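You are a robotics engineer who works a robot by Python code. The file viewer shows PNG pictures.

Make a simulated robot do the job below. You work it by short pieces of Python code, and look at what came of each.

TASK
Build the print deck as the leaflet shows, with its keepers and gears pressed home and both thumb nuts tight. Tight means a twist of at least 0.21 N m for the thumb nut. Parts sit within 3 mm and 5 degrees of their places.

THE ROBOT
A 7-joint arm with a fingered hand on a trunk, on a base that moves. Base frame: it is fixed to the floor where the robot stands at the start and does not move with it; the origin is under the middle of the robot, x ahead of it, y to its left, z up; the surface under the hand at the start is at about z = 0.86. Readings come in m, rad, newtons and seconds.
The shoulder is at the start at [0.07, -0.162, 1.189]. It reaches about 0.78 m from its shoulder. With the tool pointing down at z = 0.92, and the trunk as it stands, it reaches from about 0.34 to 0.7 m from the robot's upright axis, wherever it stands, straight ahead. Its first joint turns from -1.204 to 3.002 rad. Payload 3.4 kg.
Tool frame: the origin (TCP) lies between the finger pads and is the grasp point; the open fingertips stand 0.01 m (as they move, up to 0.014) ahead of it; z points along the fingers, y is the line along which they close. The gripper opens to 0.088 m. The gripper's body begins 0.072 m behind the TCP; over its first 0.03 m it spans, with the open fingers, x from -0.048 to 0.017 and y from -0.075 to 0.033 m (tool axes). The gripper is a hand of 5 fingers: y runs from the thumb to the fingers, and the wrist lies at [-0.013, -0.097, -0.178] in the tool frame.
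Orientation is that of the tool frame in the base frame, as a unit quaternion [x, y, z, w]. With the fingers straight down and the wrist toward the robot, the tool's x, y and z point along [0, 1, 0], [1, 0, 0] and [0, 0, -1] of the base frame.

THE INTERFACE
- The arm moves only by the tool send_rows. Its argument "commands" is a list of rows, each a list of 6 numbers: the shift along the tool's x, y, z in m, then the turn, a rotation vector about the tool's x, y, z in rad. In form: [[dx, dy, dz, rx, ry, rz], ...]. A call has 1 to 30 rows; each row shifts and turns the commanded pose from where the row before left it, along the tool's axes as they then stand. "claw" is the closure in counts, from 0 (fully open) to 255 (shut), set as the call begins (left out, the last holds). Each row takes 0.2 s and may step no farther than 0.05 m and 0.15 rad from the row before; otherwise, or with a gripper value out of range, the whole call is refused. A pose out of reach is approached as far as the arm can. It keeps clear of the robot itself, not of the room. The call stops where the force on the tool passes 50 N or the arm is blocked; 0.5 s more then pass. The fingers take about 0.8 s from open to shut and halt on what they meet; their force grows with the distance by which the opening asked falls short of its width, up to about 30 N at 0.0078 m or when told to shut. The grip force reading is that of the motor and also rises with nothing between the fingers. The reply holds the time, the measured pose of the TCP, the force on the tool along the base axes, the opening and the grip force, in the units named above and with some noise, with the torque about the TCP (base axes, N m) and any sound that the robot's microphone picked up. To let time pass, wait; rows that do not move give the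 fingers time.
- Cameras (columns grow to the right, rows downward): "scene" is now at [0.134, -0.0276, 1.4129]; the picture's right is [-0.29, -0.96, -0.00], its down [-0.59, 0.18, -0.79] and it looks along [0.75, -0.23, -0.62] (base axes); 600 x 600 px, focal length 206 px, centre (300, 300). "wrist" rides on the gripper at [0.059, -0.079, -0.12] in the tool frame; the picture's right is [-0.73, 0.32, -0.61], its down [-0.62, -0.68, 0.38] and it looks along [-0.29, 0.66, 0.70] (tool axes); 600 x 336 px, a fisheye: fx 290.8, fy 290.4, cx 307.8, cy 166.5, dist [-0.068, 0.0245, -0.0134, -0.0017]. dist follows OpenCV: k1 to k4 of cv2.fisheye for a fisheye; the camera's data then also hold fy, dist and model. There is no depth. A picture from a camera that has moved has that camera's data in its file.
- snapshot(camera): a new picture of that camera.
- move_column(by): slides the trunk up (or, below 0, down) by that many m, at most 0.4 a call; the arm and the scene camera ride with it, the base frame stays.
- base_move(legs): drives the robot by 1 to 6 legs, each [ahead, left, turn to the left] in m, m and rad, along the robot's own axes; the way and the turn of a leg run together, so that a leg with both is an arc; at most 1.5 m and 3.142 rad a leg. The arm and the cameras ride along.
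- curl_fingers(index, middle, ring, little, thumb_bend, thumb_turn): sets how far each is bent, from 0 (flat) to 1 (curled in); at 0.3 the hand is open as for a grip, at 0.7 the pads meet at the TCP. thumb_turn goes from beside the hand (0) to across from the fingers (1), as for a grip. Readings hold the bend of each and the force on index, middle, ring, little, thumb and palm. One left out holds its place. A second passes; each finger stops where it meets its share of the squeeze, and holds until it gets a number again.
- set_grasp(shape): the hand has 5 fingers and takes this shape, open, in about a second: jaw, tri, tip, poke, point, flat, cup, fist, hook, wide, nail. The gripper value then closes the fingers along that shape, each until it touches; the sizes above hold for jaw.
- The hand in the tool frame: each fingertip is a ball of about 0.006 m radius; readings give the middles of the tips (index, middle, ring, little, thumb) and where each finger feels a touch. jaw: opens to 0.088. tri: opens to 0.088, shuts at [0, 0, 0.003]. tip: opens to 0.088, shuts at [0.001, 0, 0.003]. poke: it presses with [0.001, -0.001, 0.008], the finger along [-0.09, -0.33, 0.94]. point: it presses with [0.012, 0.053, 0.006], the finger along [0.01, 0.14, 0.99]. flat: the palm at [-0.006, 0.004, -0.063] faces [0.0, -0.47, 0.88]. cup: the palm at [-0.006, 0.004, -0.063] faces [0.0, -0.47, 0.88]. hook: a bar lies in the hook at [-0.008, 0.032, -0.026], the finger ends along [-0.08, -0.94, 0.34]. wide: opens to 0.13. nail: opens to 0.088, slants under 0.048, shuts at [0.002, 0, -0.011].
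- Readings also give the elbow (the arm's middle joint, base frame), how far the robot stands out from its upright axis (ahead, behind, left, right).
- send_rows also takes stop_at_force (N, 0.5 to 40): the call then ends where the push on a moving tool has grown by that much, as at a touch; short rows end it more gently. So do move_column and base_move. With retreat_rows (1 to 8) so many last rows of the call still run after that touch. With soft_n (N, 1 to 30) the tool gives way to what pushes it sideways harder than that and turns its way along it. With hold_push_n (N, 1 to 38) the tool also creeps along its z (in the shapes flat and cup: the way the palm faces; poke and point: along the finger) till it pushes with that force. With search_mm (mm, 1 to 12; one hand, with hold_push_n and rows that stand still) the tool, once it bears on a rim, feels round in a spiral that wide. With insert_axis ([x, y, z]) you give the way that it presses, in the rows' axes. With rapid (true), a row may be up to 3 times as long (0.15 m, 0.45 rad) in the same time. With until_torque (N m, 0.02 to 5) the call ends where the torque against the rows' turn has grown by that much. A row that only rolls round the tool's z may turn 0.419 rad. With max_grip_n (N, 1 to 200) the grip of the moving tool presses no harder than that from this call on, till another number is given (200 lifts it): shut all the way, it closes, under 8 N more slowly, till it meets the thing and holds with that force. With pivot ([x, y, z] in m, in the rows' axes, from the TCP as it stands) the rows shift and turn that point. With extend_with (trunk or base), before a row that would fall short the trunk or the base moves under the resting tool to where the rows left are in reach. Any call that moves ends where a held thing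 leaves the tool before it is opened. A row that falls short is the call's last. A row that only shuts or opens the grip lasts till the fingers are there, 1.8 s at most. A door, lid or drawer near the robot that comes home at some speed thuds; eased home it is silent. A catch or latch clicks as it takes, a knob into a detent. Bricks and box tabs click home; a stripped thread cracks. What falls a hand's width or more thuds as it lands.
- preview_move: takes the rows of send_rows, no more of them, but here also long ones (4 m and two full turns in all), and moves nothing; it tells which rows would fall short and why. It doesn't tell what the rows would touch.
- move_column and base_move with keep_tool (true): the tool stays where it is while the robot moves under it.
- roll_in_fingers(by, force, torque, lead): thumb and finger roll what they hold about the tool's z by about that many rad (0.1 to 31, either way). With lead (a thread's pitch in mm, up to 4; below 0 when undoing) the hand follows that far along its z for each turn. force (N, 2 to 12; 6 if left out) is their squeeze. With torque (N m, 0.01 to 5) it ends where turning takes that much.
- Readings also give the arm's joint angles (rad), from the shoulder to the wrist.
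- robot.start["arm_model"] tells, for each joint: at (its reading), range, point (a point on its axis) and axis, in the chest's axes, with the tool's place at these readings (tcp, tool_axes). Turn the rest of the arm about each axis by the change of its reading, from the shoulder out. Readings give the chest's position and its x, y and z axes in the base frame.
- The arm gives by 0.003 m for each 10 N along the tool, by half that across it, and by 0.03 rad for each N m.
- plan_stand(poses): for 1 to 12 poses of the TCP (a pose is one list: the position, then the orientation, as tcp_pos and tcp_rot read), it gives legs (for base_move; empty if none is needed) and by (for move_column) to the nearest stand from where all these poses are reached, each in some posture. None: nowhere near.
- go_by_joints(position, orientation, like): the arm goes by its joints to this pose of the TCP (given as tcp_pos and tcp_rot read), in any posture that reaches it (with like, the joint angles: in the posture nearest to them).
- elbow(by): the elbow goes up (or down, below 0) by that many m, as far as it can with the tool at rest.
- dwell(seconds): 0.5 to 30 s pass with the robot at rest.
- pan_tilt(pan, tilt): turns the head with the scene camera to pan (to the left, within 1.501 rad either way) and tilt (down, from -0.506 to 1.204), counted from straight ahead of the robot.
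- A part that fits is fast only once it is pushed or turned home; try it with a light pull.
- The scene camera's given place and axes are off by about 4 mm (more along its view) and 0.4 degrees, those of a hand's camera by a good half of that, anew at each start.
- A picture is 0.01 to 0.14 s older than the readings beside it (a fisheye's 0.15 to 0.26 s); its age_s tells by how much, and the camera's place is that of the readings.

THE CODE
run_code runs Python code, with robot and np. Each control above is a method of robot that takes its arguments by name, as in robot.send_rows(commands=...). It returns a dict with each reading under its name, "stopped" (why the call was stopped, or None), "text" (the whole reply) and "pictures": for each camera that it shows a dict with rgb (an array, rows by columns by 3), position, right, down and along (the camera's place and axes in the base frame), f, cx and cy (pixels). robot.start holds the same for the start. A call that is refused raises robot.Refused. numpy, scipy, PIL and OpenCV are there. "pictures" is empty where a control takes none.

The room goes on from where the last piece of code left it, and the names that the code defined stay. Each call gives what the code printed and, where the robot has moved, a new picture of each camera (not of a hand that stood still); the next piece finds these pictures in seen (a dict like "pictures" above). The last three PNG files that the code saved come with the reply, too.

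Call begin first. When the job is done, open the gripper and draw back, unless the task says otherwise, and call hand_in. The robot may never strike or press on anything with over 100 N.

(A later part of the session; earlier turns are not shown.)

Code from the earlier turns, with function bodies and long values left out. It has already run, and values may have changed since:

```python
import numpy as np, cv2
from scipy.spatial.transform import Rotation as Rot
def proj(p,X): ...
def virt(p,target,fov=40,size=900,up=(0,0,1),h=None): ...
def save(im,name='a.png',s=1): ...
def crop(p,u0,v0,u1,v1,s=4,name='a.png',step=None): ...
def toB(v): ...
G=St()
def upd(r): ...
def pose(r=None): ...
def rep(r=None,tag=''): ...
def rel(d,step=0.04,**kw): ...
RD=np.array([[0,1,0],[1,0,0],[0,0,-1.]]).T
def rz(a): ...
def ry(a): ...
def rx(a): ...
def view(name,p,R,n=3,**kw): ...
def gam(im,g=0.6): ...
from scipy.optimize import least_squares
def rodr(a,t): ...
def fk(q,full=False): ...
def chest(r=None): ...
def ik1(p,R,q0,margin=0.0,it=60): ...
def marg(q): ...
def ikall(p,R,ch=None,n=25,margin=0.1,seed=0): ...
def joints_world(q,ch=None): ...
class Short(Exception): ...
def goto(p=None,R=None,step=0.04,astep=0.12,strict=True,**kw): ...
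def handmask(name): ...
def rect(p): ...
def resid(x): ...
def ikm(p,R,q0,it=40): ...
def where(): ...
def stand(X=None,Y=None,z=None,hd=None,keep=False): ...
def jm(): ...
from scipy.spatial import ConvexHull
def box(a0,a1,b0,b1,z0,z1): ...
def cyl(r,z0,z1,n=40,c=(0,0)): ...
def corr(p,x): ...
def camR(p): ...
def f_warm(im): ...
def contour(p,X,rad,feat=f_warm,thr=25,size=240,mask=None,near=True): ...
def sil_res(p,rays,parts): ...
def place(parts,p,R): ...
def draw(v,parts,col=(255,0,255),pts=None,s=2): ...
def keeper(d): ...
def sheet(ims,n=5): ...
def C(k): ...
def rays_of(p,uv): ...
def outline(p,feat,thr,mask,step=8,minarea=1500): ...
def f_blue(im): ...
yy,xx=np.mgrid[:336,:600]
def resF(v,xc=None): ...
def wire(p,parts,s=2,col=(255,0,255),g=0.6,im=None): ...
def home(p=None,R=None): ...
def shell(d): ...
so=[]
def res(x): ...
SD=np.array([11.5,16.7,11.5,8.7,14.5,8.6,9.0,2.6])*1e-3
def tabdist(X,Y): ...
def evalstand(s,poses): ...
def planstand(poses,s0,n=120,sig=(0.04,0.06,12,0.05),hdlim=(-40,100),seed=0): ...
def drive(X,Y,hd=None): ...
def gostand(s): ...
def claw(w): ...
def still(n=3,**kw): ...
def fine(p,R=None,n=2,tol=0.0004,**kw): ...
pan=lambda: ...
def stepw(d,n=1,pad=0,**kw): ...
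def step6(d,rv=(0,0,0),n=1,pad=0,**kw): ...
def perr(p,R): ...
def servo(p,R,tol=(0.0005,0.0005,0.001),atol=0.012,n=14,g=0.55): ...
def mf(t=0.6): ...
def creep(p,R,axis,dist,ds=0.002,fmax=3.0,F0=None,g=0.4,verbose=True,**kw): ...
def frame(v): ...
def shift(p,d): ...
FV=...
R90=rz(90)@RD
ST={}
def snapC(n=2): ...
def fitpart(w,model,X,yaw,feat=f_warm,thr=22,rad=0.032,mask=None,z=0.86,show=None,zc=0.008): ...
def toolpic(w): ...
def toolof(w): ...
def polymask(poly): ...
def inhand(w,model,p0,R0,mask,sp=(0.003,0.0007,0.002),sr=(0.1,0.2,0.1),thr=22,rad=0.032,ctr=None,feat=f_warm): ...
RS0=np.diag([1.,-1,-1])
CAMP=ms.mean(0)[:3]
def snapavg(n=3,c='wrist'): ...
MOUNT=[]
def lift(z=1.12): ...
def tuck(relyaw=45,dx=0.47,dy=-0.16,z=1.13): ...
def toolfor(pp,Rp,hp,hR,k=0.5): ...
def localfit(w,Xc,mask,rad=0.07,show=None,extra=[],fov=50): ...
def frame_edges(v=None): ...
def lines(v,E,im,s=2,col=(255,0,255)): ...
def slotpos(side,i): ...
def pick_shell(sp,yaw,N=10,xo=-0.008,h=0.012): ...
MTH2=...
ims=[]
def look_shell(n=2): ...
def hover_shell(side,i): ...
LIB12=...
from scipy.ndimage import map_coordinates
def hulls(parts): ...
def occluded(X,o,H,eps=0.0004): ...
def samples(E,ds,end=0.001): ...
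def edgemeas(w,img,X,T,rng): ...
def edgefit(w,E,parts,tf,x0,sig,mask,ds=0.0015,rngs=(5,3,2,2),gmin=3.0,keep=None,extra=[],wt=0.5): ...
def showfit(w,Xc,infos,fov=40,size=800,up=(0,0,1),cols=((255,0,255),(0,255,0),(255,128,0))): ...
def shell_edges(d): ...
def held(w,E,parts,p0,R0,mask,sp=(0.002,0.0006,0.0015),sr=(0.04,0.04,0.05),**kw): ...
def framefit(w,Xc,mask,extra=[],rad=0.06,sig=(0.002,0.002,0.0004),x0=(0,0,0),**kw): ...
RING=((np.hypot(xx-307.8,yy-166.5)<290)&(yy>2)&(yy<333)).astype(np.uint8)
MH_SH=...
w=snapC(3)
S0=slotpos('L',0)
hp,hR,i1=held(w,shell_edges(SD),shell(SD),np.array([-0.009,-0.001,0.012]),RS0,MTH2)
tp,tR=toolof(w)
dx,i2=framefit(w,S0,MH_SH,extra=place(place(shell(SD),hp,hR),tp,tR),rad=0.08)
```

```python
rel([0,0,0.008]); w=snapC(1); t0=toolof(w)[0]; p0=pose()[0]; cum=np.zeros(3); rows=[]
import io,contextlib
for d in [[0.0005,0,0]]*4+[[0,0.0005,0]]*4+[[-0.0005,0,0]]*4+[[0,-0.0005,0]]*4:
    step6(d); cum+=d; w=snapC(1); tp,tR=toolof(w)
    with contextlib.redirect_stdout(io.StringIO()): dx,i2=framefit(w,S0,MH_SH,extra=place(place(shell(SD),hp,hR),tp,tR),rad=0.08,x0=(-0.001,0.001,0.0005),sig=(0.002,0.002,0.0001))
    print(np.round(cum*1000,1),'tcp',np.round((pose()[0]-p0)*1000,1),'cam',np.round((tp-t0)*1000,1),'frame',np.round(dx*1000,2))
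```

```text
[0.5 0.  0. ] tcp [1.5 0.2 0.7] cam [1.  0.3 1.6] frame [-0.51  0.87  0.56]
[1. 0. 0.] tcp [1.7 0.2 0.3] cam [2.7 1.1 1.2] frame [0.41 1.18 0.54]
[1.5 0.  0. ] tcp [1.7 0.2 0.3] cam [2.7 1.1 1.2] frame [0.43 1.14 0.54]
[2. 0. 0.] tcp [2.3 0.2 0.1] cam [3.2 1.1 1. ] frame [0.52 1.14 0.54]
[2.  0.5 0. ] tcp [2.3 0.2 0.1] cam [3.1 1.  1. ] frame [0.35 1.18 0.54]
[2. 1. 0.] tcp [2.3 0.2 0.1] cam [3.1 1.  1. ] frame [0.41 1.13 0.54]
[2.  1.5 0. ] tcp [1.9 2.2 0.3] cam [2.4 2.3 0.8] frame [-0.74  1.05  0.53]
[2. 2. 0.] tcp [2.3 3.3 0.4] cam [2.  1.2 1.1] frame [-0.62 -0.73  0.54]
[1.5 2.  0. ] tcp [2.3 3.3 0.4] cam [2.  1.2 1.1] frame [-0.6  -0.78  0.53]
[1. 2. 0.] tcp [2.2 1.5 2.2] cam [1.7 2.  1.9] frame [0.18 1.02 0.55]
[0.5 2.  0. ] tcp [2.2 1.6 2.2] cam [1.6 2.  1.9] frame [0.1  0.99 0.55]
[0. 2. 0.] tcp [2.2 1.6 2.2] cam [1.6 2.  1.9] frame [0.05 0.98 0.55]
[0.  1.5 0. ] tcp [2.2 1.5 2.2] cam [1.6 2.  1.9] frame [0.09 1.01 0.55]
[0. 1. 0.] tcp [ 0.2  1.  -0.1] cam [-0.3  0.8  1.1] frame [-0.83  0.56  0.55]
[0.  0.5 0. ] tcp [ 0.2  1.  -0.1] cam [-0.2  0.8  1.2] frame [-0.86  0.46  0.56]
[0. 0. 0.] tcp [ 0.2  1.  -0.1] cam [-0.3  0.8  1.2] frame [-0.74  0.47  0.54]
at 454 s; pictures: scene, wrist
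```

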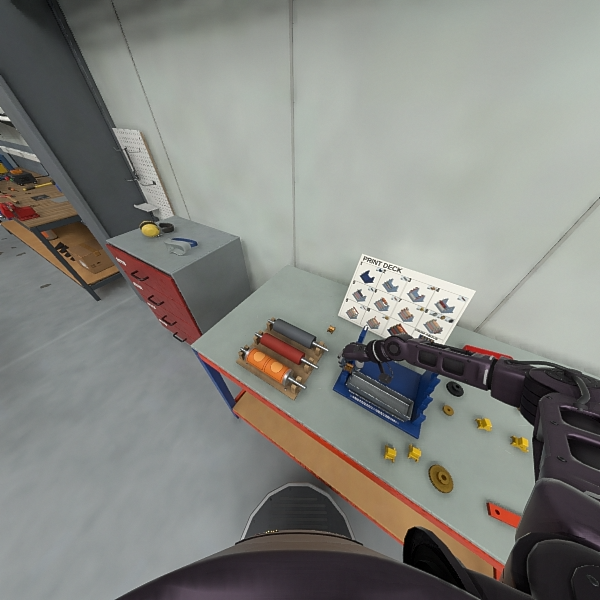

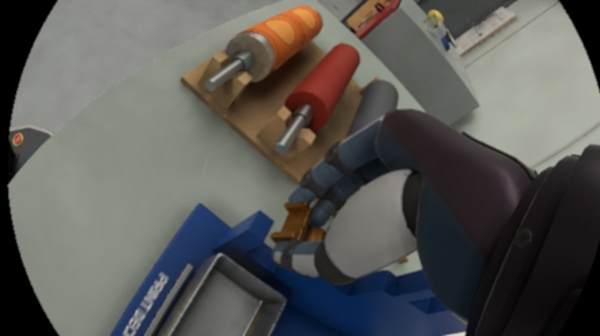

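```python
LIB13=r'''
def blobrays(w,px,feat=f_warm,thr=35,mask=None,R=55,step=5):
    s=4; u0,v0=int(px[0])-R,max(0,int(px[1])-R); sub=w['rgb'][v0:v0+2*R,u0:u0+2*R]
    m=cv2.resize(cv2.GaussianBlur(feat(sub),(0,0),0.4),None,fx=s,fy=s,interpolation=cv2.INTER_CUBIC)
    k=cv2.getStructuringElement(cv2.MORPH_ELLIPSE,(19,19)); mx=cv2.dilate(m,k); mn=cv2.erode(m,k)
    b=((m>(mx+mn)/2)&(mx>thr))|(mn>thr*0.7)
    cs=[c[:,0,:] for c in cv2.findContours(b.astype(np.uint8),cv2.RETR_EXTERNAL,cv2.CHAIN_APPROX_NONE)[0] if cv2.contourArea(c)>40*s*s]
    q=((px[0]-u0)*s,(px[1]-v0)*s); c=max(cs,key=lambda c:cv2.pointPolygonTest(c,(float(q[0]),float(q[1])),True))
    uv=(c[::step]+0.5)/s-0.5+[u0,v0]; ii=np.clip(uv.round().astype(int),0,[599,335])
    if mask is not None: uv=uv[mask[ii[:,1],ii[:,0]]>0]
    return rays_of(w,uv)
def inhand2(w,model,p0,R0,mask,px,sp=(0.003,0.0007,0.0015),sr=(0.03,0.03,0.04),thr=35,feat=f_warm,quiet=False,rad=0.03):
    t=toolpic(w); c=blobrays(w,px,feat,thr,mask); n=len(c)
    def f(x): return np.r_[sil_res(t,c,place(model,p0+x[:3],Rot.from_rotvec(x[3:]*30).as_matrix()@R0)),x[:3]/np.array(sp),x[3:]*30/np.array(sr)]
    def loss(sc):
        def L(z):
            r=np.empty((3,len(z))); r[0]=z; r[1]=1; r[2]=0; zz=z[:n]/sc**2
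            r[0,:n]=sc**2*np.log1p(zz); r[1,:n]=1/(1+zz); r[2,:n]=-1/(1+zz)**2/sc**2; return r
        return L
    s=least_squares(f,np.zeros(6),loss=loss(2.),x_scale=0.001,max_nfev=15)
    s=least_squares(f,s.x,loss=loss(0.7),x_scale=0.001,max_nfev=15)
    p=p0+s.x[:3]; R=Rot.from_rotvec(s.x[3:]*30).as_matrix()@R0
    ctr=np.mean(np.vstack(place(model,p,R)),0); v=virt(t,ctr,2*np.degrees(np.arctan(rad/0.16)),240,up=-t['down'])
    G.im=draw(dict(v,rgb=gam(v['rgb'],0.7)),place(model,p,R),pts=proj(v,t['position']+c@camR(t).T))
    G.res=np.median(np.abs(s.fun[:n]))
    if not quiet: print('in hand: p',np.round(p*1000,1),'rot',np.round(np.degrees(s.x[3:]*30),1),'res %.2f n %d'%(G.res,n))
    return p,R
import io,contextlib
def quiet(f,*a,**k):
    with contextlib.redirect_stdout(io.StringIO()): return f(*a,**k)
def relerr(target,model,mask,rad=0.08,n=1,ref=np.zeros(3),**kw):
    """target (frame coordinates) minus the held part's place, both from one picture"""
    w=snapC(n); tp,tR=toolof(w); ex=place(place(model,G.hp,G.hR),tp,tR)
    dx,inf=quiet(framefit,w,target,mask,extra=ex,rad=rad,sig=(0.0015,0.0015,0.0006),**kw)
    G.w,G.inf,G.ex,G.dx=w,inf,ex,dx
    return target+dx-(tp+tR@(G.hp+G.hR@ref)),tR@G.hR
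def vservo(target,Rp,model,mask,tol=(0.0004,0.0004,0.0015),n=10,g=0.7,**kw):
    for i in range(n):
        e,Rn=relerr(target,model,mask,**kw); a=Rot.from_matrix(Rp@Rn.T).as_rotvec()
        print('  err mm',np.round(e*1000,1),'deg',np.round(np.degrees(a),1),'shift',np.round(G.dx*1000,1),'res %.2f n %d'%(G.inf['res'],G.inf['n']))
        if (np.abs(e)<tol).all() and np.linalg.norm(a)<0.02: return True
        assert np.linalg.norm(e)<0.03
        r=step6(e*(g if np.linalg.norm(e)<0.004 else 1),a*0.7 if np.linalg.norm(a)>0.012 else a*0,n=2)
        if r['stopped']: rep(); raise Short(r['stopped'])
    return False
'''
open('lib13.py','w').write(LIB13); exec(LIB13)
def look_shell(n=2):
    w=snapC(n); G.hp,G.hR=inhand2(w,shell(SD),np.array([G.xo,-0.001,G.zg+0.0015]),RS0,MTH2,(298,222)); return w
w=look_shell(3); save(G.im,'b.png',1.4)
vservo(S0+[0,0,0.005],rz(180.2),shell(SD),MH_SH)
save(showfit(G.w,S0+[0.015,0,0],[G.inf],45,800),'a.png'); rep()
```

```text
in hand: p [-7.7 -1.4 13.3] rot [0.3 3.1 1.9] res 3.20 n 131
  err mm [ 1.1  1.  -8.2] deg [-2.3 -4.6 -0.9] shift [-0.8  0.2  1.3] res 0.39 n 231
  err mm [-1.4  1.4 -0.5] deg [-0.4 -1.3 -0.4] shift [0.3 0.5 0.9] res 0.30 n 207
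  err mm [-1.1  0.3  0.1] deg [-0.2 -0.5 -0.4] shift [-0.7  0.   1. ] res 0.33 n 210
  err mm [ 0.8  0.2 -0.7] deg [-0.3 -0.5 -0.4] shift [0.5 0.  1.6] res 0.31 n 220
  err mm [-0.2 -0.4 -0.6] deg [-0.2 -0.6 -0.3] shift [-1.4  0.9  0.7] res 0.37 n 218
 t=459 p [0.6656 0.0332 0.9615] F [ 0.3 -0.2 -0.7] T [0. 0. 0.] w 0.0137 ff [7.8, 2.8, 0.6, 0.0, 10.1, 0.0] stop: None
at 459 s; pictures: scene, wrist, b.png, a.png
```

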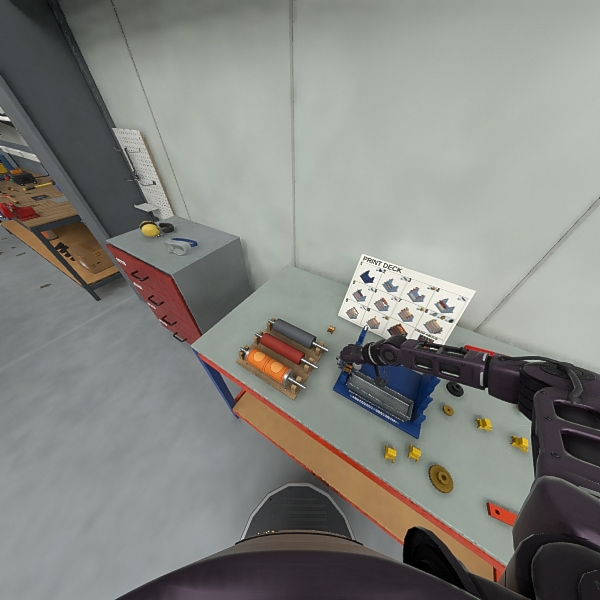

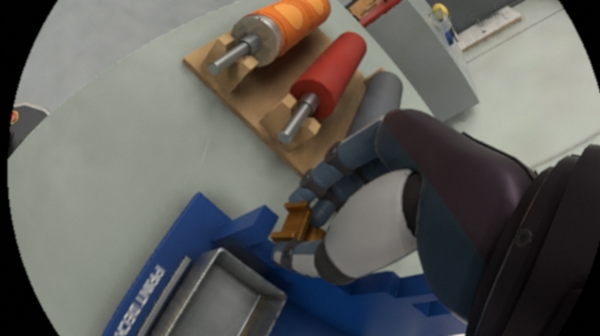

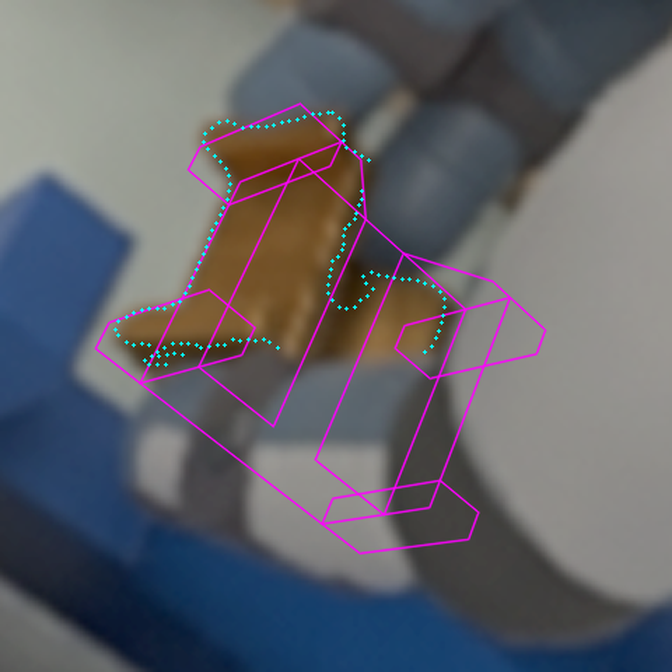

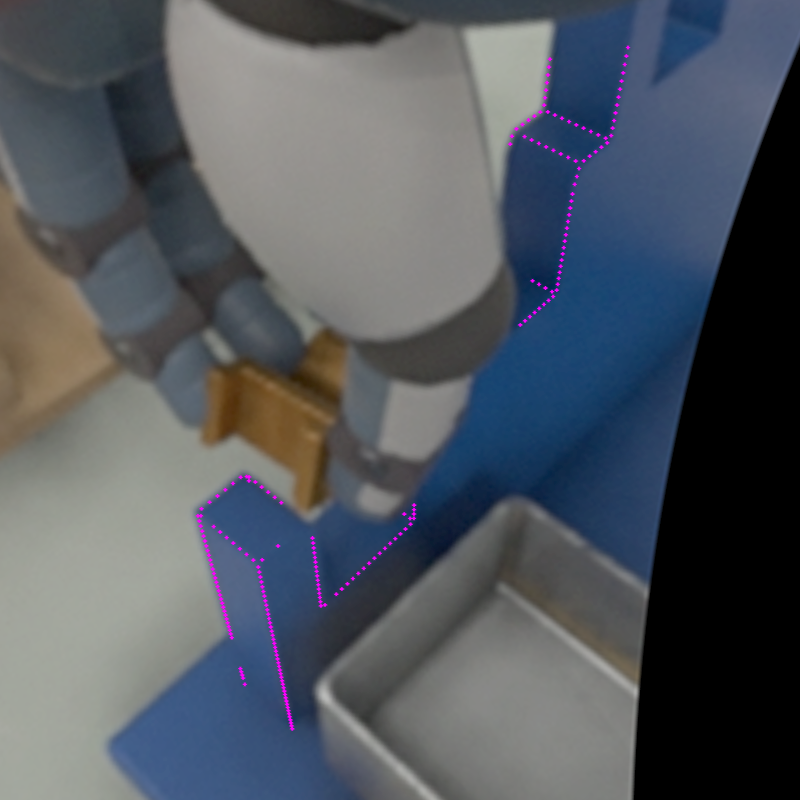

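```python
w=snapC(3); ims=[]
for a in (-25,-12,12,25):
    R0=ry(a)@RS0; piv=np.array([0.003,-0.001,0.004]); p0=piv+ry(a)@(np.array([-0.009,-0.001,0.012])-piv)
    p,R=inhand2(w,shell(SD),p0,R0,MTH2,(298,222),sr=(0.1,0.3,0.1)); ims.append(G.im); print(a,np.degrees(Rot.from_matrix(R@RS0.T).as_rotvec()))
save(np.hstack(ims),'a.png'); print(G.last['fingertips'],G.last['finger forces'])
```

```text
in hand: p [-6.5 -2.8 14.1] rot [ 8.9 39.6  6. ] res 1.05 n 140
-25 [ 9.7978 14.636   3.8436]
in hand: p [-6.8 -2.3 15. ] rot [ 9.6 27.4  4.7] res 1.03 n 140
-12 [ 9.9799 15.3955  3.6633]
in hand: p [-7.2 -1.4 16.7] rot [13.2  6.8  1.2] res 1.22 n 140
12 [13.0395 18.7125  2.5351]
in hand: p [-7.3 -1.1 17.2] rot [12.8 -5.9 -0.1] res 1.19 n 140
25 [12.5439 18.959   2.6529]
[[0.0046, 0.0127, 0.004], [-0.0087, 0.0118, 0.0035], [-0.0237, 0.0095, 0.0007], [-0.0361, 0.014, -0.0096], [-0.0002, -0.0183, 0.0029]] [7.8, 2.8, 0.6, 0.0, 10.2, 0.0]
at 460 s; pictures: scene, wrist, a.png
```

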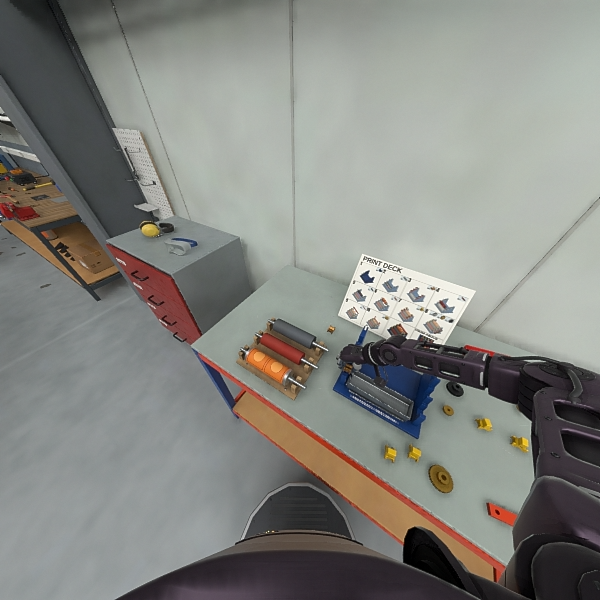

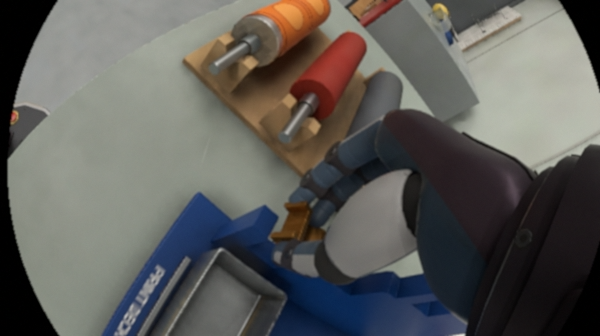

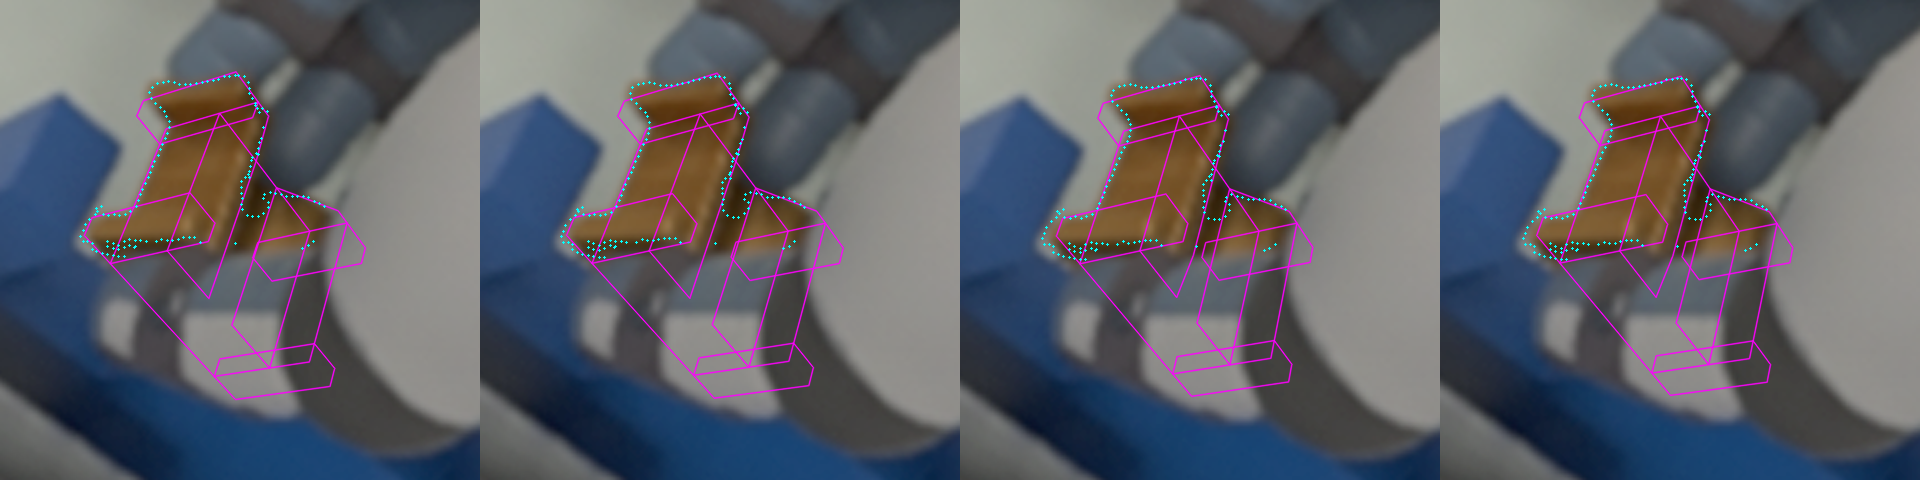

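```python
rel([0,0,0.015],step=0.01)
goto([0.56,0.03,0.975],R90,step=0.02); goto([0.55,0.03,0.886],R90,step=0.02); rep(); jm()
print(creep([0.55,0.03,0.886],R90,[0,0,-1],0.018,ds=0.002,fmax=4,verbose=5)); rep()
r=still(6,claw=claw(0.038)); rep()
goto([0.555,0.025,0.912],R90,step=0.01)
w=snapC(2); sp,e=fitpart(w,shell(SD),[0.558,0.03],0,show='a.png'); print(sp,e)
```

```text
t=464 p [0.5506 0.0285 0.8861] F [ 0.9 -0.  -0.8] T [-0.02  0.02 -0.02] w 0.014 ff [8.6, 2.2, 0.4, 0.0, 10.4, 0.1] stop: None 
q [ 0.754  0.86  -1.641  1.777  0.651 -0.421  0.255] margin 0.42 stand [ 0.179 -0.081 31.57   1.372]
   d [-0.7 -1.2 -2. ] F [ 0.1 -0.   0. ]
   d [ 0.1  0.5 -4. ] F [ 0.1 -0.3  1.9]
   d [ 0.6  0.4 -5. ] F [0.1 0.2 2.7]
   d [ 0.6 -1.4 -6. ] F [-0.2  0.4  6.5]
(np.float64(0.005999999999999783), array([-0.1756,  0.4364,  6.48  ]))
 t=469 p [0.5506 0.0286 0.88  ] F [-0.4  0.2  6.3] T [ 0.06 -0.1   0.  ] w 0.0149 ff [7.3, 6.0, 4.3, 0.0, 10.6, 0.1] stop: None 
 t=472 p [0.551  0.0287 0.8801] F [ 0.1 -0.8 -0.2] T [0.   0.   0.01] w 0.0375 ff [0.0, 0.0, 0.0, 0.1, 0.0, 0.0] stop: None 
[0.5576 0.0286 0.9617] 0.28273094738327703
at 474 s; pictures: scene, wrist, a.png
```

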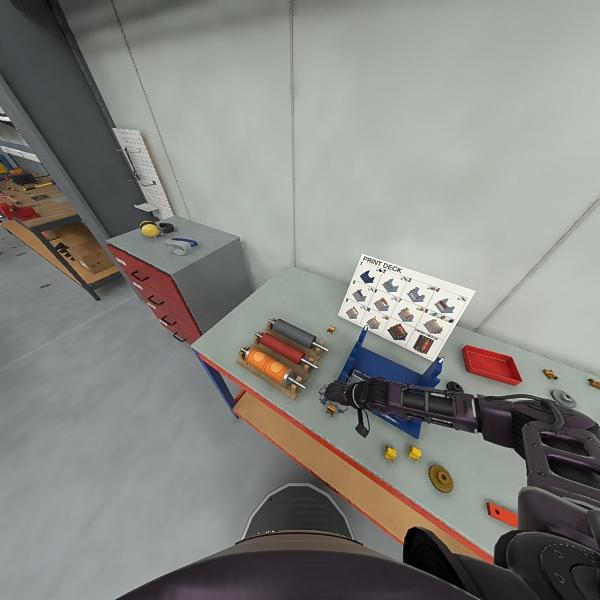

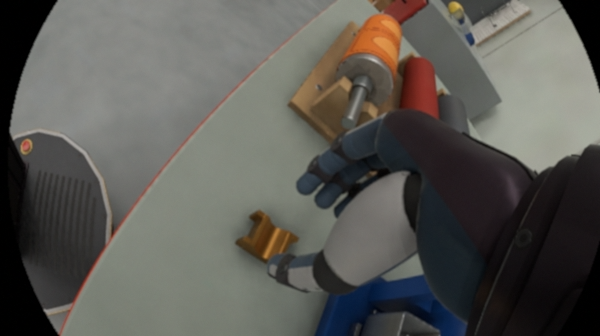

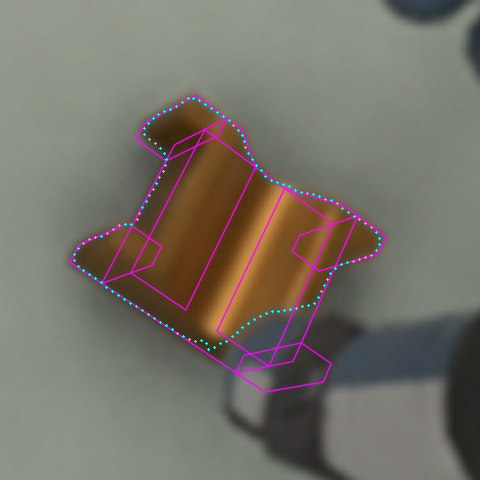

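```python
PIT=5.0
MTH3=polymask([(271,246),(282,238),(300,238),(322,240),(326,229),(329,224),(333,203),(350,188),(420,170),(420,300),(271,280)])
def pick_shell(sp,yaw,N=8,xo=0.0,h=0.012,ask=0.012):
    Rg=rz(yaw)@ry(-PIT)@RD; P=np.r_[sp[:2],0.878]-Rg@np.array([xo,-0.0005,0.003])*[1,1,0]
    still(4,claw=claw(0.033))
    goto(P+[0,0,0.012],Rg); servo(P,Rg,tol=(.0009,.0009,.002))
    s,F=creep(P,Rg,[0,0,-1],0.012,ds=0.0012,fmax=2.5,verbose=1); rep()
    z=pose()[0][2]
    if z>0.872: rep(); raise Short('touched early')
    r=still(8,claw=claw(ask),max_grip_n=N); r=still(3); rep(); print(r['fingertips'])
    G.zg=pose()[0][2]-0.86; G.xo=xo; G.RS=Rg.T@rz(yaw+90)
    rel([0,0,h],step=0.004); F=mf(); rep(); print(F,G.last['fingertips'])
    look_shell()
def look_shell(n=2,**kw):
    w=snapC(n); G.hp,G.hR=inhand2(w,shell(SD),np.array([G.xo,-0.0007,0.003])+G.RS@[0,0,0.003-G.zg-0.001],G.RS,MTH3,(292,222),sr=(0.06,0.06,0.06),**kw); return w
pick_shell(sp,sp[2]+90); ims=[G.im]
for i in range(3):
    for d in (1,-1,-1,1): rel([0,0.02*d,0],step=0.03)
    for d in (1,-1)*4: step6([0.001*d,0,0.001*d])
    rep(); look_shell(); ims.append(G.im)
save(np.hstack(ims),'a.png'); print(G.last['fingertips'])
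```

```text
d [ 0.2 -0.  -5.3] F [ 0.2 -0.4  6. ]
 t=483 p [0.5578 0.0288 0.8727] F [-0.5 -1.1  5.3] T [-0.18 -0.03 -0.05] w 0.0331 ff [0.0, 0.0, 0.1, 0.0, 5.8, 0.1] stop: None 
 t=483 p [0.5578 0.0288 0.8727] F [-0.5 -1.1  5.3] T [-0.18 -0.03 -0.05] w 0.0331 ff [0.0, 0.0, 0.1, 0.0, 5.8, 0.1] stop: None 
Traceback (most recent call last):
  File "code63", line 17, in <module>
    pick_shell(sp,sp[2]+90); ims=[G.im]
    ~~~~~~~~~~^^^^^^^^^^^^^
  File "code63", line 10, in pick_shell
    if z>0.872: rep(); raise Short('touched early')
                       ^^^^^^^^^^^^^^^^^^^^^^^^^^^^
Short: touched early
at 483 s; pictures: scene, wrist
```

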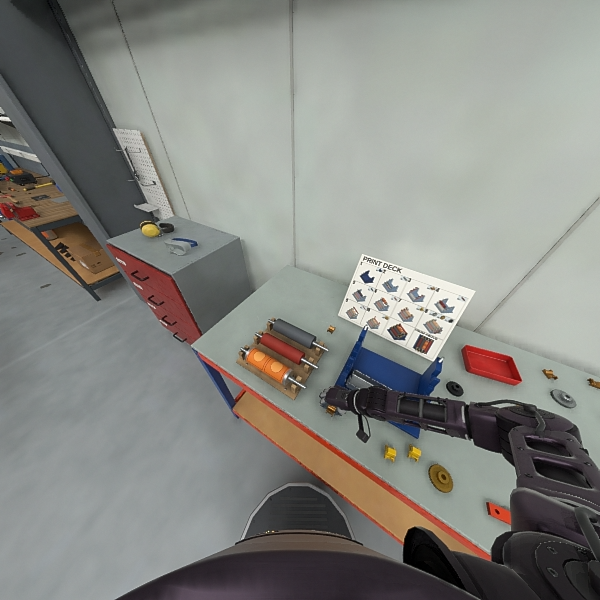

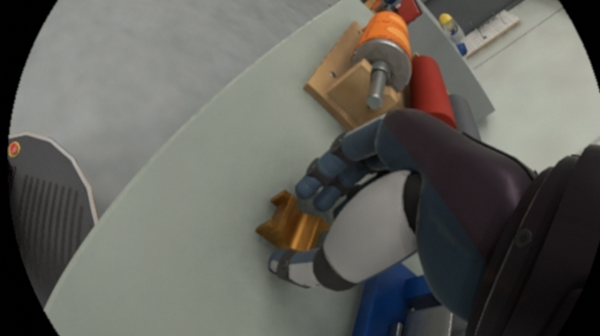

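```python
def press(Fz=3.0,F0=0.0,maxd=0.004):
    z0=pose()[0][2]
    for i in range(10):
        F=mf(0.5)
        if F[2]-F0>Fz or z0-pose()[0][2]>maxd: break
        step6([0,0,-0.0007])
    return F
def grip_shell(N=8,ask=0.012,h=0.012):
    step6([0,0,0.001]); r=still(5,claw=claw(0.0235),max_grip_n=N); rep()
    press(2.5); rep(); print(G.last['fingertips'])
    r=still(8,claw=claw(ask),max_grip_n=N); r=still(3); rep(); print(r['fingertips'])
    G.zg=pose()[0][2]-0.86
    rel([0,0,h],step=0.004); F=mf(); rep(); print(F,G.last['fingertips'])
G.xo=0; G.RS=(rz(sp[2]+90)@ry(-PIT)@RD).T@rz(sp[2]+180)
grip_shell(); look_shell(); ims=[G.im]
for i in range(3):
    for d in (1,-1,-1,1): rel([0,0.02*d,0],step=0.03)
    for d in (1,-1)*4: step6([0.001*d,0,0.001*d])
    rep(); look_shell(); ims.append(G.im)
save(np.hstack(ims),'a.png'); print(G.last['fingertips'])
```

```text
t=486 p [0.5578 0.0295 0.8724] F [-0.5  0.5  1.5] T [-0.02  0.    0.01] w 0.0221 ff [0.5, 0.5, 0.0, 0.1, 1.5, 0.0] stop: None 
 t=487 p [0.5577 0.0294 0.8722] F [-0.4 -0.   3. ] T [-0.03  0.01 -0.02] w 0.0224 ff [0.6, 0.0, 0.0, 0.0, 3.8, 0.1] stop: None 
[[0.0045, 0.0169, 0.0044], [-0.009, 0.0177, 0.0035], [-0.0225, 0.0111, 0.0011], [-0.0349, 0.013, -0.0091], [0.0003, -0.018, 0.0023]]
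 t=490 p [0.5579 0.0286 0.8709] F [ 0.3 -0.9  3.5] T [-0.08  0.07 -0.02] w 0.0215 ff [3.8, 1.6, 0.0, 0.0, 7.5, 0.0] stop: None 
[[0.005, 0.0159, 0.003], [-0.0092, 0.017, 0.0025], [-0.0225, 0.0111, 0.0011], [-0.0349, 0.013, -0.0091], [-0.0005, -0.0167, 0.0012]]
 t=492 p [0.5584 0.0299 0.8831] F [-0.8 -0.6 -0.1] T [0.03 0.04 0.02] w 0.0169 ff [2.8, 2.0, 0.1, 0.1, 6.2, 0.0] stop: None 
[-0.1574 -0.2148 -0.75  ] [[0.0053, 0.0129, 0.0036], [-0.0086, 0.0134, 0.0032], [-0.0227, 0.0079, 0.0012], [-0.0351, 0.0116, -0.0103], [0.0006, -0.0128, 0.0019]]
in hand: p [-0.1  0.1 14.6] rot [-15.9  -2.1  -4.1] res 0.80 n 175
 t=500 p [0.5574 0.0291 0.8832] F [-0.7 -0.4 -1. ] T [-0.01  0.01 -0.01] w 0.0164 ff [3.2, 2.3, 0.1, 0.0, 6.4, 0.1] stop: None 
in hand: p [ 0.8 -1.  13.7] rot [-5.1  5.6 -1.5] res 1.17 n 182
 t=508 p [0.5588 0.029  0.8823] F [-0.4 -0.1 -0.7] T [-0.    0.01  0.  ] w 0.015 ff [3.4, 2.6, 0.0, 0.0, 6.8, 0.0] stop: None 
in hand: p [-0.  -0.4 15.2] rot [-10.5  -2.3  -2.5] res 1.39 n 178
 t=515 p [0.5565 0.0285 0.8831] F [ 0.3 -0.2 -0.3] T [-0.01 -0.03  0.03] w 0.0156 ff [3.6, 2.5, 0.0, 0.0, 6.9, 0.0] stop: None 
in hand: p [-0.4 -1.  15.7] rot [ 6.7  0.  -2.4] res 1.27 n 183
[[0.0053, 0.0129, 0.0036], [-0.009, 0.0137, 0.0018], [-0.0227, 0.0079, 0.0012], [-0.0349, 0.0107, -0.0102], [0.0004, -0.0131, 0.002]]
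at 516 s; pictures: scene, wrist, a.png
```

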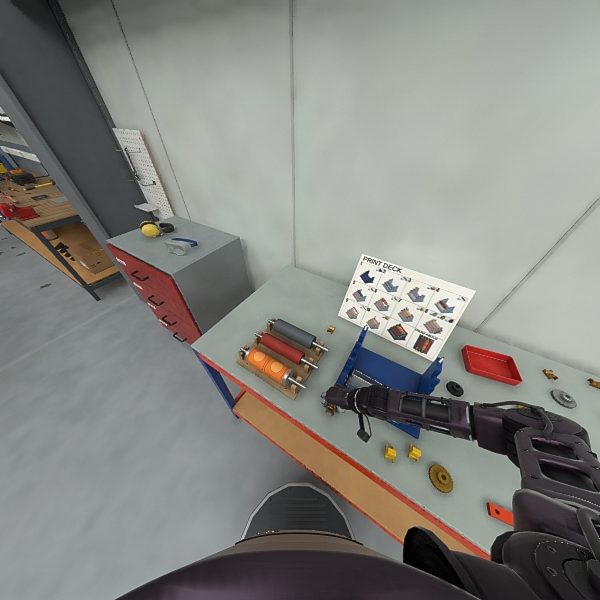

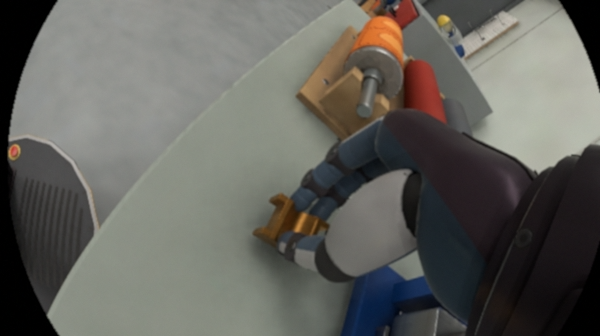

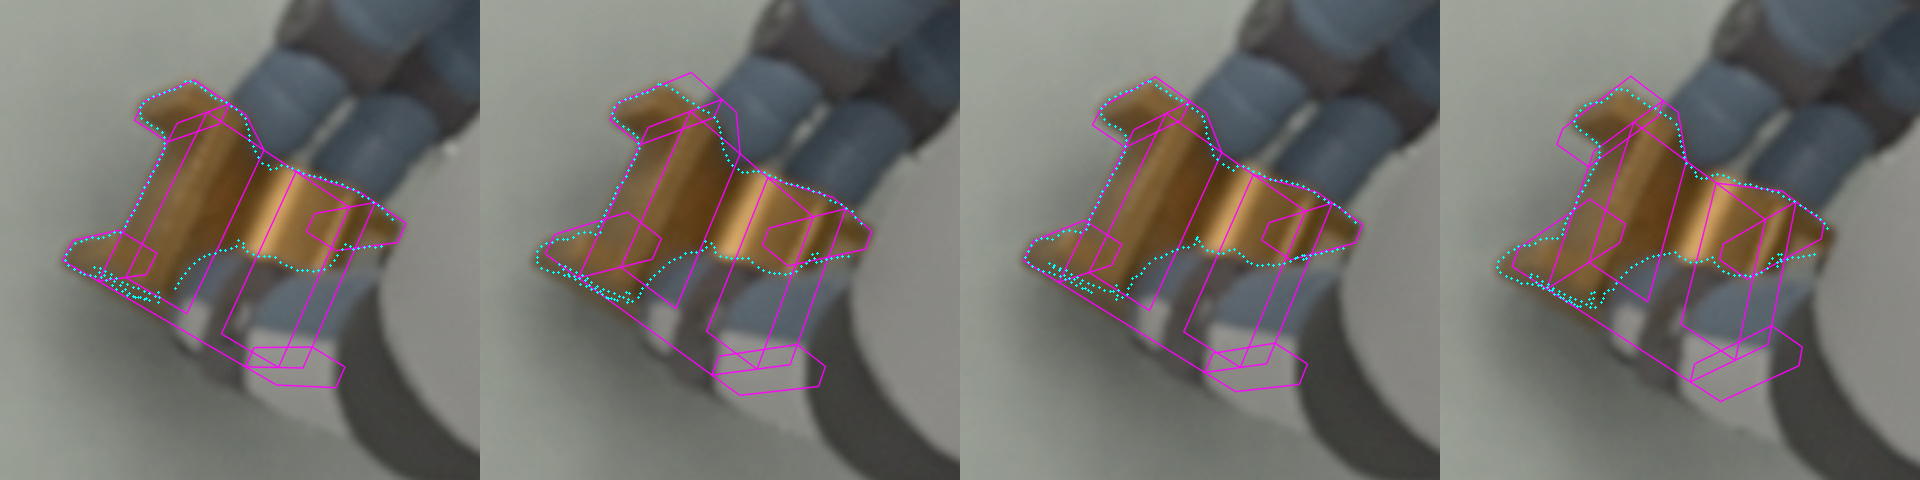

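```python
p,R=pose(); creep(p,R,[0,0,-1],0.012,ds=0.0015,fmax=1.0,verbose=1)
still(5,claw=claw(0.036)); goto([0.555,0.025,0.912],R90,step=0.01)
upd(robot.set_grasp(shape='tip')); still(5,claw=claw(0.036)); print(G.last['fingertips'])
w=snapC(2); sp,e=fitpart(w,shell(SD),[0.558,0.025],0,show='b.png'); print(sp,e)
MTIP=polymask([(268,248),(280,238),(300,238),(322,240),(326,229),(329,224),(333,203),(350,188),(420,170),(420,300),(268,280)])
def pick_shell(sp,yaw,N=12,ao=0.0105,lean=10,h=0.012):
    Rs=rz(yaw+90); Rg=rz(yaw)@rx(-lean)@RD; G.RS=Rg.T@Rs
    tip=np.array([0.0008,0,0.003])
    P=np.r_[sp[:2],0.874]+Rs@[ao,0,0]-Rg@tip
    goto(P+[0,0,0.012],Rg); servo(P,Rg,tol=(.0012,.0012,.002),n=5)
    s,F=creep(P,Rg,[0,0,-1],0.012,ds=0.0012,fmax=1.2,verbose=1,g=0.25); rep()
    if pose()[0][2]>0.872: raise Short('touched early')
    step6([0,0,0.001])
    r=still(8,claw=255,max_grip_n=N); r=still(2); rep(); print(r['fingertips'])
    G.p0=tip+G.RS@[-ao,0,-0.007]
    rel([0,0,h],step=0.004); F=mf(); rep(); print(F,G.last['fingertips'])
def look_shell(n=2,**kw):
    w=snapC(n); G.hp,G.hR=inhand2(w,shell(SD),G.p0,G.RS,MTIP,(303,225),sr=(0.06,0.15,0.08),**kw); return w
pick_shell(sp,sp[2]+90); look_shell(); ims=[G.im]
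for i in range(3):
    for d in (1,-1,-1,1): rel([0,0.02*d,0],step=0.03)
    for d in (1,-1)*4: step6([0.001*d,0,0.001*d])
    rep(); look_shell(); ims.append(G.im)
save(np.hstack(ims),'a.png'); print(G.last['fingertips'])
```

```text
d [-0.3  1.9 -4.7] F [0.2 0.1 1.6]
[[0.0006, 0.0239, 0.0032], [-0.0072, -0.0033, -0.04], [-0.021, -0.0067, -0.0465], [-0.0309, -0.007, -0.0533], [0.0006, -0.0253, 0.0023]]
[0.5569 0.0281 4.5707] 0.3151172050468616
   d [ 0.2  0.6 -7.5] F [ 0.1 -0.3  2.5]
 t=536 p [0.5469 0.0279 0.8696] F [ 0.5 -0.1  2. ] T [ 0.05 -0.03  0.01] w 0.0347 ff [1.9, 0.0, 0.0, 0.0, 0.3, 0.0] stop: None 
 t=540 p [0.5466 0.0276 0.8698] F [0.6 0.1 1.4] T [ 0.04 -0.03  0.01] w 0.0191 ff [12.4, 0.1, 0.0, 0.0, 10.8, 0.0] stop: None 
[[0.0006, 0.0149, 0.0034], [-0.0068, -0.002, -0.0492], [-0.0206, -0.0039, -0.0548], [-0.0317, -0.0034, -0.0591], [-0.0004, -0.0159, 0.0017]]
 t=542 p [0.5459 0.0254 0.8815] F [ 0.2 -0.  -0.5] T [0. 0. 0.] w 0.019 ff [10.5, 0.0, 0.1, 0.0, 10.5, 0.0] stop: None 
[-0.0884  0.34   -0.85  ] [[0.0006, 0.0149, 0.0034], [-0.0068, -0.002, -0.0492], [-0.0206, -0.0039, -0.0548], [-0.0317, -0.0034, -0.0591], [-0.0004, -0.0159, 0.0017]]
in hand: p [-6.6  0.1 12.6] rot [ 3.4 -1.   1. ] res 0.35 n 100
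 t=550 p [0.5462 0.0272 0.8826] F [-0.1  0.2 -0.1] T [ 0.   -0.01  0.03] w 0.0176 ff [11.1, 0.1, 0.1, 0.0, 11.1, 0.1] stop: None 
in hand: p [-7.5  0.3 12.6] rot [ 3.6 -1.3  0.9] res 0.32 n 89
 t=558 p [0.5469 0.0268 0.8826] F [ 0.7 -0.4 -0.1] T [-0.    0.01 -0.01] w 0.0173 ff [11.2, 0.0, 0.1, 0.1, 11.2, 0.0] stop: None 
in hand: p [-7.1  0.1 12.7] rot [ 4.  -0.7  1.7] res 0.38 n 100
 t=565 p [0.5468 0.0269 0.8827] F [ 0.2  0.3 -0.8] T [0.02 0.04 0.01] w 0.0173 ff [11.0, 0.0, 0.1, 0.0, 11.0, 0.0] stop: None 
in hand: p [-7.   0.1 12.7] rot [ 4.1 -0.3  1.7] res 0.40 n 99
[[0.0004, 0.0144, 0.0044], [-0.0068, -0.002, -0.0492], [-0.0206, -0.0039, -0.0548], [-0.0317, -0.0034, -0.0591], [-0.0005, -0.0159, 0.0022]]
at 566 s; pictures: scene, wrist, b.png, a.png
```

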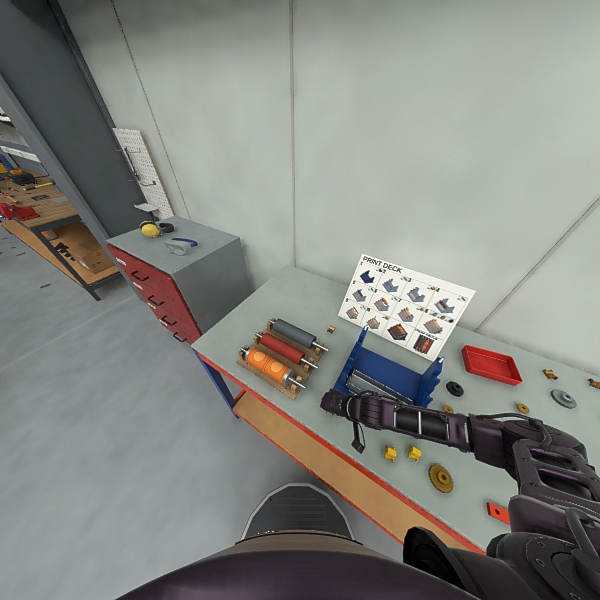

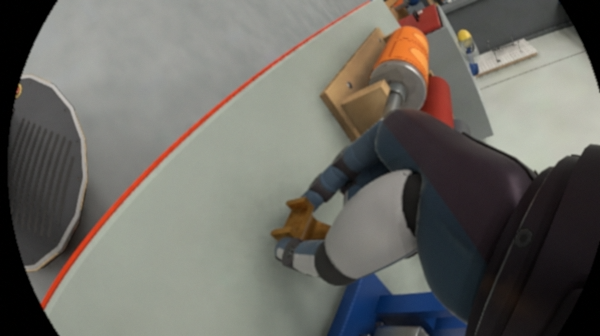

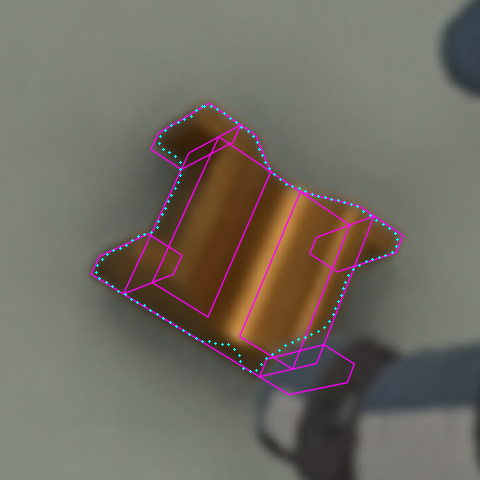

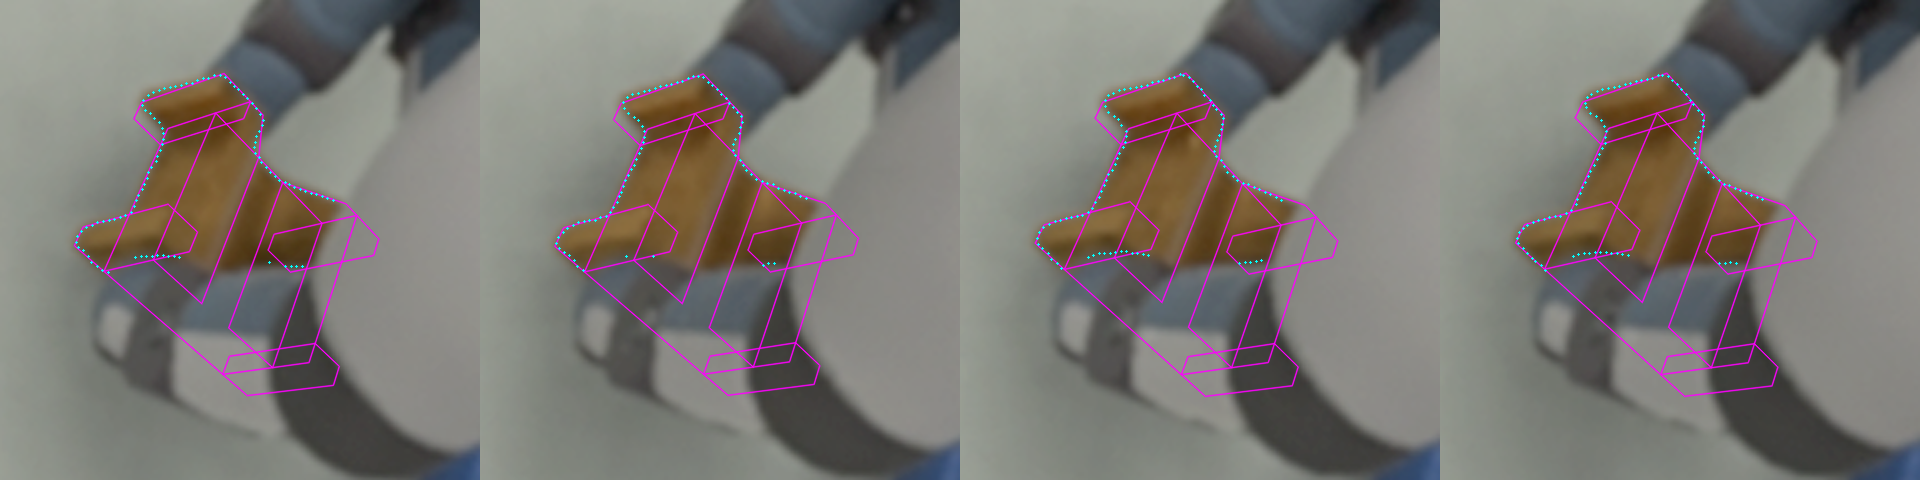

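```python
def shell2(d):
    wa,ea,B,bi,h,g0,gt,g1,cb,cz,wb=d
    P=[]
    for s in (1,-1):
        P.append(np.array([[s*a,b,z] for a,z in ((0,0),(0,g0),(0.0035,g1),(0.0035,0)) for b in (-B,B)]))
        P.append(np.array([[s*a,b,z] for a,z in ((0.0,0),(0.0035,g1),(gt,h),(wa,h),(wa,cz),(wa-wb,0)) for b in (-B,B)]))
        for t in (1,-1): P.append(np.array([[s*a,t*b,z] for a in (wa-0.002,ea) for b,z in ((B,0),(B,h),(bi,h),(bi,cz),(bi+cb,0))]))
    return P
SD2=np.array([11.5,16.7,11.5,8.7,14.5,7.8,8.8,9.0,1.5,3,0.5])*1e-3
pose0={0:np.array([0.7089,-0.5542,92.5]),1:np.array([0.6585,-0.4613,111.4])}
def rs(x):
    out=[]
    for i,(j,k,c,v) in enumerate(so):
        o=x[13+2*i:15+2*i]; out.append(sil_res(C(k),c,place(shell2(x[:11]),np.r_[pose0[j][:2]+o,0.86],rz(pose0[j][2]+x[11+j]*1000))))
    return np.r_[np.concatenate(out),(x[:11]-SD2)/0.001,x[13:]/0.001]
s=least_squares(rs,np.r_[SD2,np.zeros(2+2*len(so))],loss='soft_l1',f_scale=0.5,x_scale=0.001,max_nfev=12)
SD2=s.x[:11].copy(); print(SD2*1000,np.median(np.abs(s.fun))); SH=shell2(SD2)
MTIP=polymask([(268,248),(279,236),(300,236),(322,238),(326,229),(329,224),(333,203),(350,188),(420,170),(420,300),(268,280)])
def look_shell(n=2,**kw):
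    w=snapC(n); G.hp,G.hR=inhand2(w,SH,G.p0,G.RS,MTIP,(303,225),sr=(0.04,0.1,0.06),**kw); return w
look_shell(3); save(G.im,'a.png',1.4); print(G.p0)
```

```text
[11.6566 16.5752 11.5848  8.7206 13.7927  7.7663  9.0885  8.8005  1.1372  4.3551  0.6899] 0.15671851366762318
in hand: p [-6.2  0.3 12.4] rot [1.2 2.2 1.7] res 0.15 n 82
[-0.0083  0.      0.0117]
at 566 s; pictures: scene, wrist, a.png
```

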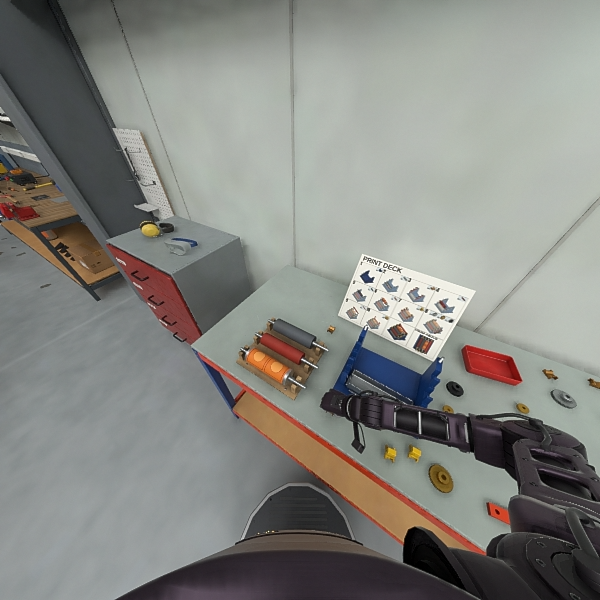

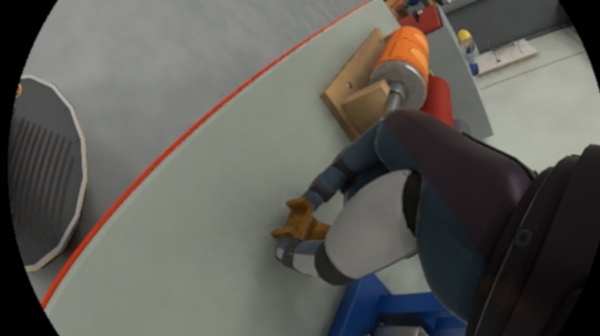

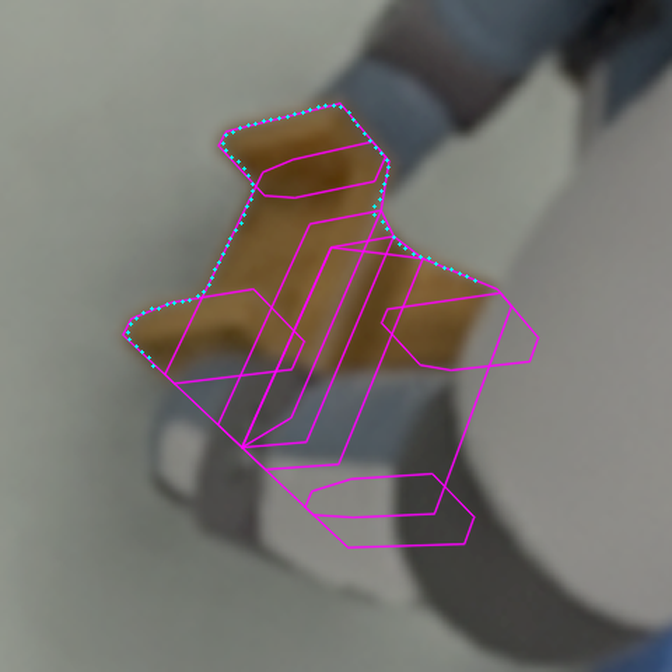

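```python
RP=rz(180.2)
def hover_shell(side,i,zup=1.03):
    S0=slotpos(side,i); R=RP@G.hR.T; p=S0+[0,0,0.012]-R@G.hp
    p0=pose()[0]; zup=max(zup,p[2]+0.03,p0[2])
    goto(np.r_[p0[:2],zup],step=0.03); goto(np.r_[p[:2],zup],R,step=0.03,astep=0.1); goto(p,R,step=0.02); jm()
    look_shell(2); G.im0=G.im
    ok=vservo(S0+[0,0,0.004],RP,SH,MH_SH,tol=(0.0005,0.0005,0.002))
    return S0
def down(dist,fmax=2.0,ds=0.002):
    """open-loop straight descent with a force stop; returns how far it went"""
    z0=pose()[0][2]; n=max(1,int(round(dist/ds))); R0=pose()[1]
    r=upd(robot.send_rows(commands=[list(map(float,R0.T@np.array([0,0,-dist/n])))+[0,0,0]]*n,stop_at_force=fmax))
    F=mf(0.5); print('  down %.1f of %.1f mm'%((z0-pose()[0][2])*1000,dist*1000),'F',np.round(F,1),'T',np.round(toB(G.last['torque']),2),G.last['finger forces'],(r['stopped'] or '')[:40],[l for l in r['text'].split('\n') if l.startswith('heard')])
    return z0-pose()[0][2],F,r['stopped']
S0=hover_shell('L',0); a=showfit(G.w,S0+[0.015,0,0],[G.inf],45,600)
down(0.014)
look_shell(1); e,Rn=relerr(S0,SH,MH_SH); print(e*1000)
save(np.hstack([a,showfit(G.w,S0+[0.015,0,0],[G.inf],45,600)]),'a.png')
```

```text
q [ 0.963  0.956 -1.578  1.744  0.974 -0.463 -0.145] margin 0.46 stand [ 0.179 -0.081 31.57   1.372]
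in hand: p [-6.2  0.4 12.3] rot [1.3 3.1 1.3] res 0.22 n 86
  err mm [-2.5  0.3 -6. ] deg [-0.1 -1.  -0.8] shift [-1.5  1.5  1.5] res 0.37 n 238
  err mm [-0.1 -0.6 -0.4] deg [ 0.  -0.3 -0.3] shift [-2.5 -0.   2. ] res 0.40 n 228
  err mm [ 0.5 -0.3 -0. ] deg [ 0.2 -0.3 -0.3] shift [-0.6  0.6  1. ] res 0.30 n 219
  err mm [ 0.2 -0.3 -1. ] deg [ 0.1 -0.3 -0.3] shift [-1.7  1.2  2.1] res 0.38 n 223
  down 13.6 of 14.0 mm F [ 0.5  0.3 -0.5] T [0.   0.02 0.01] [10.6, 0.1, 0.0, 0.0, 10.6, 0.0]  []
in hand: p [-9.1 -0.1 12.2] rot [ 2.8  3.1 -3.4] res 2.50 n 96
[-3.568  -0.5323  8.626 ]
at 578 s; pictures: scene, wrist, a.png
```

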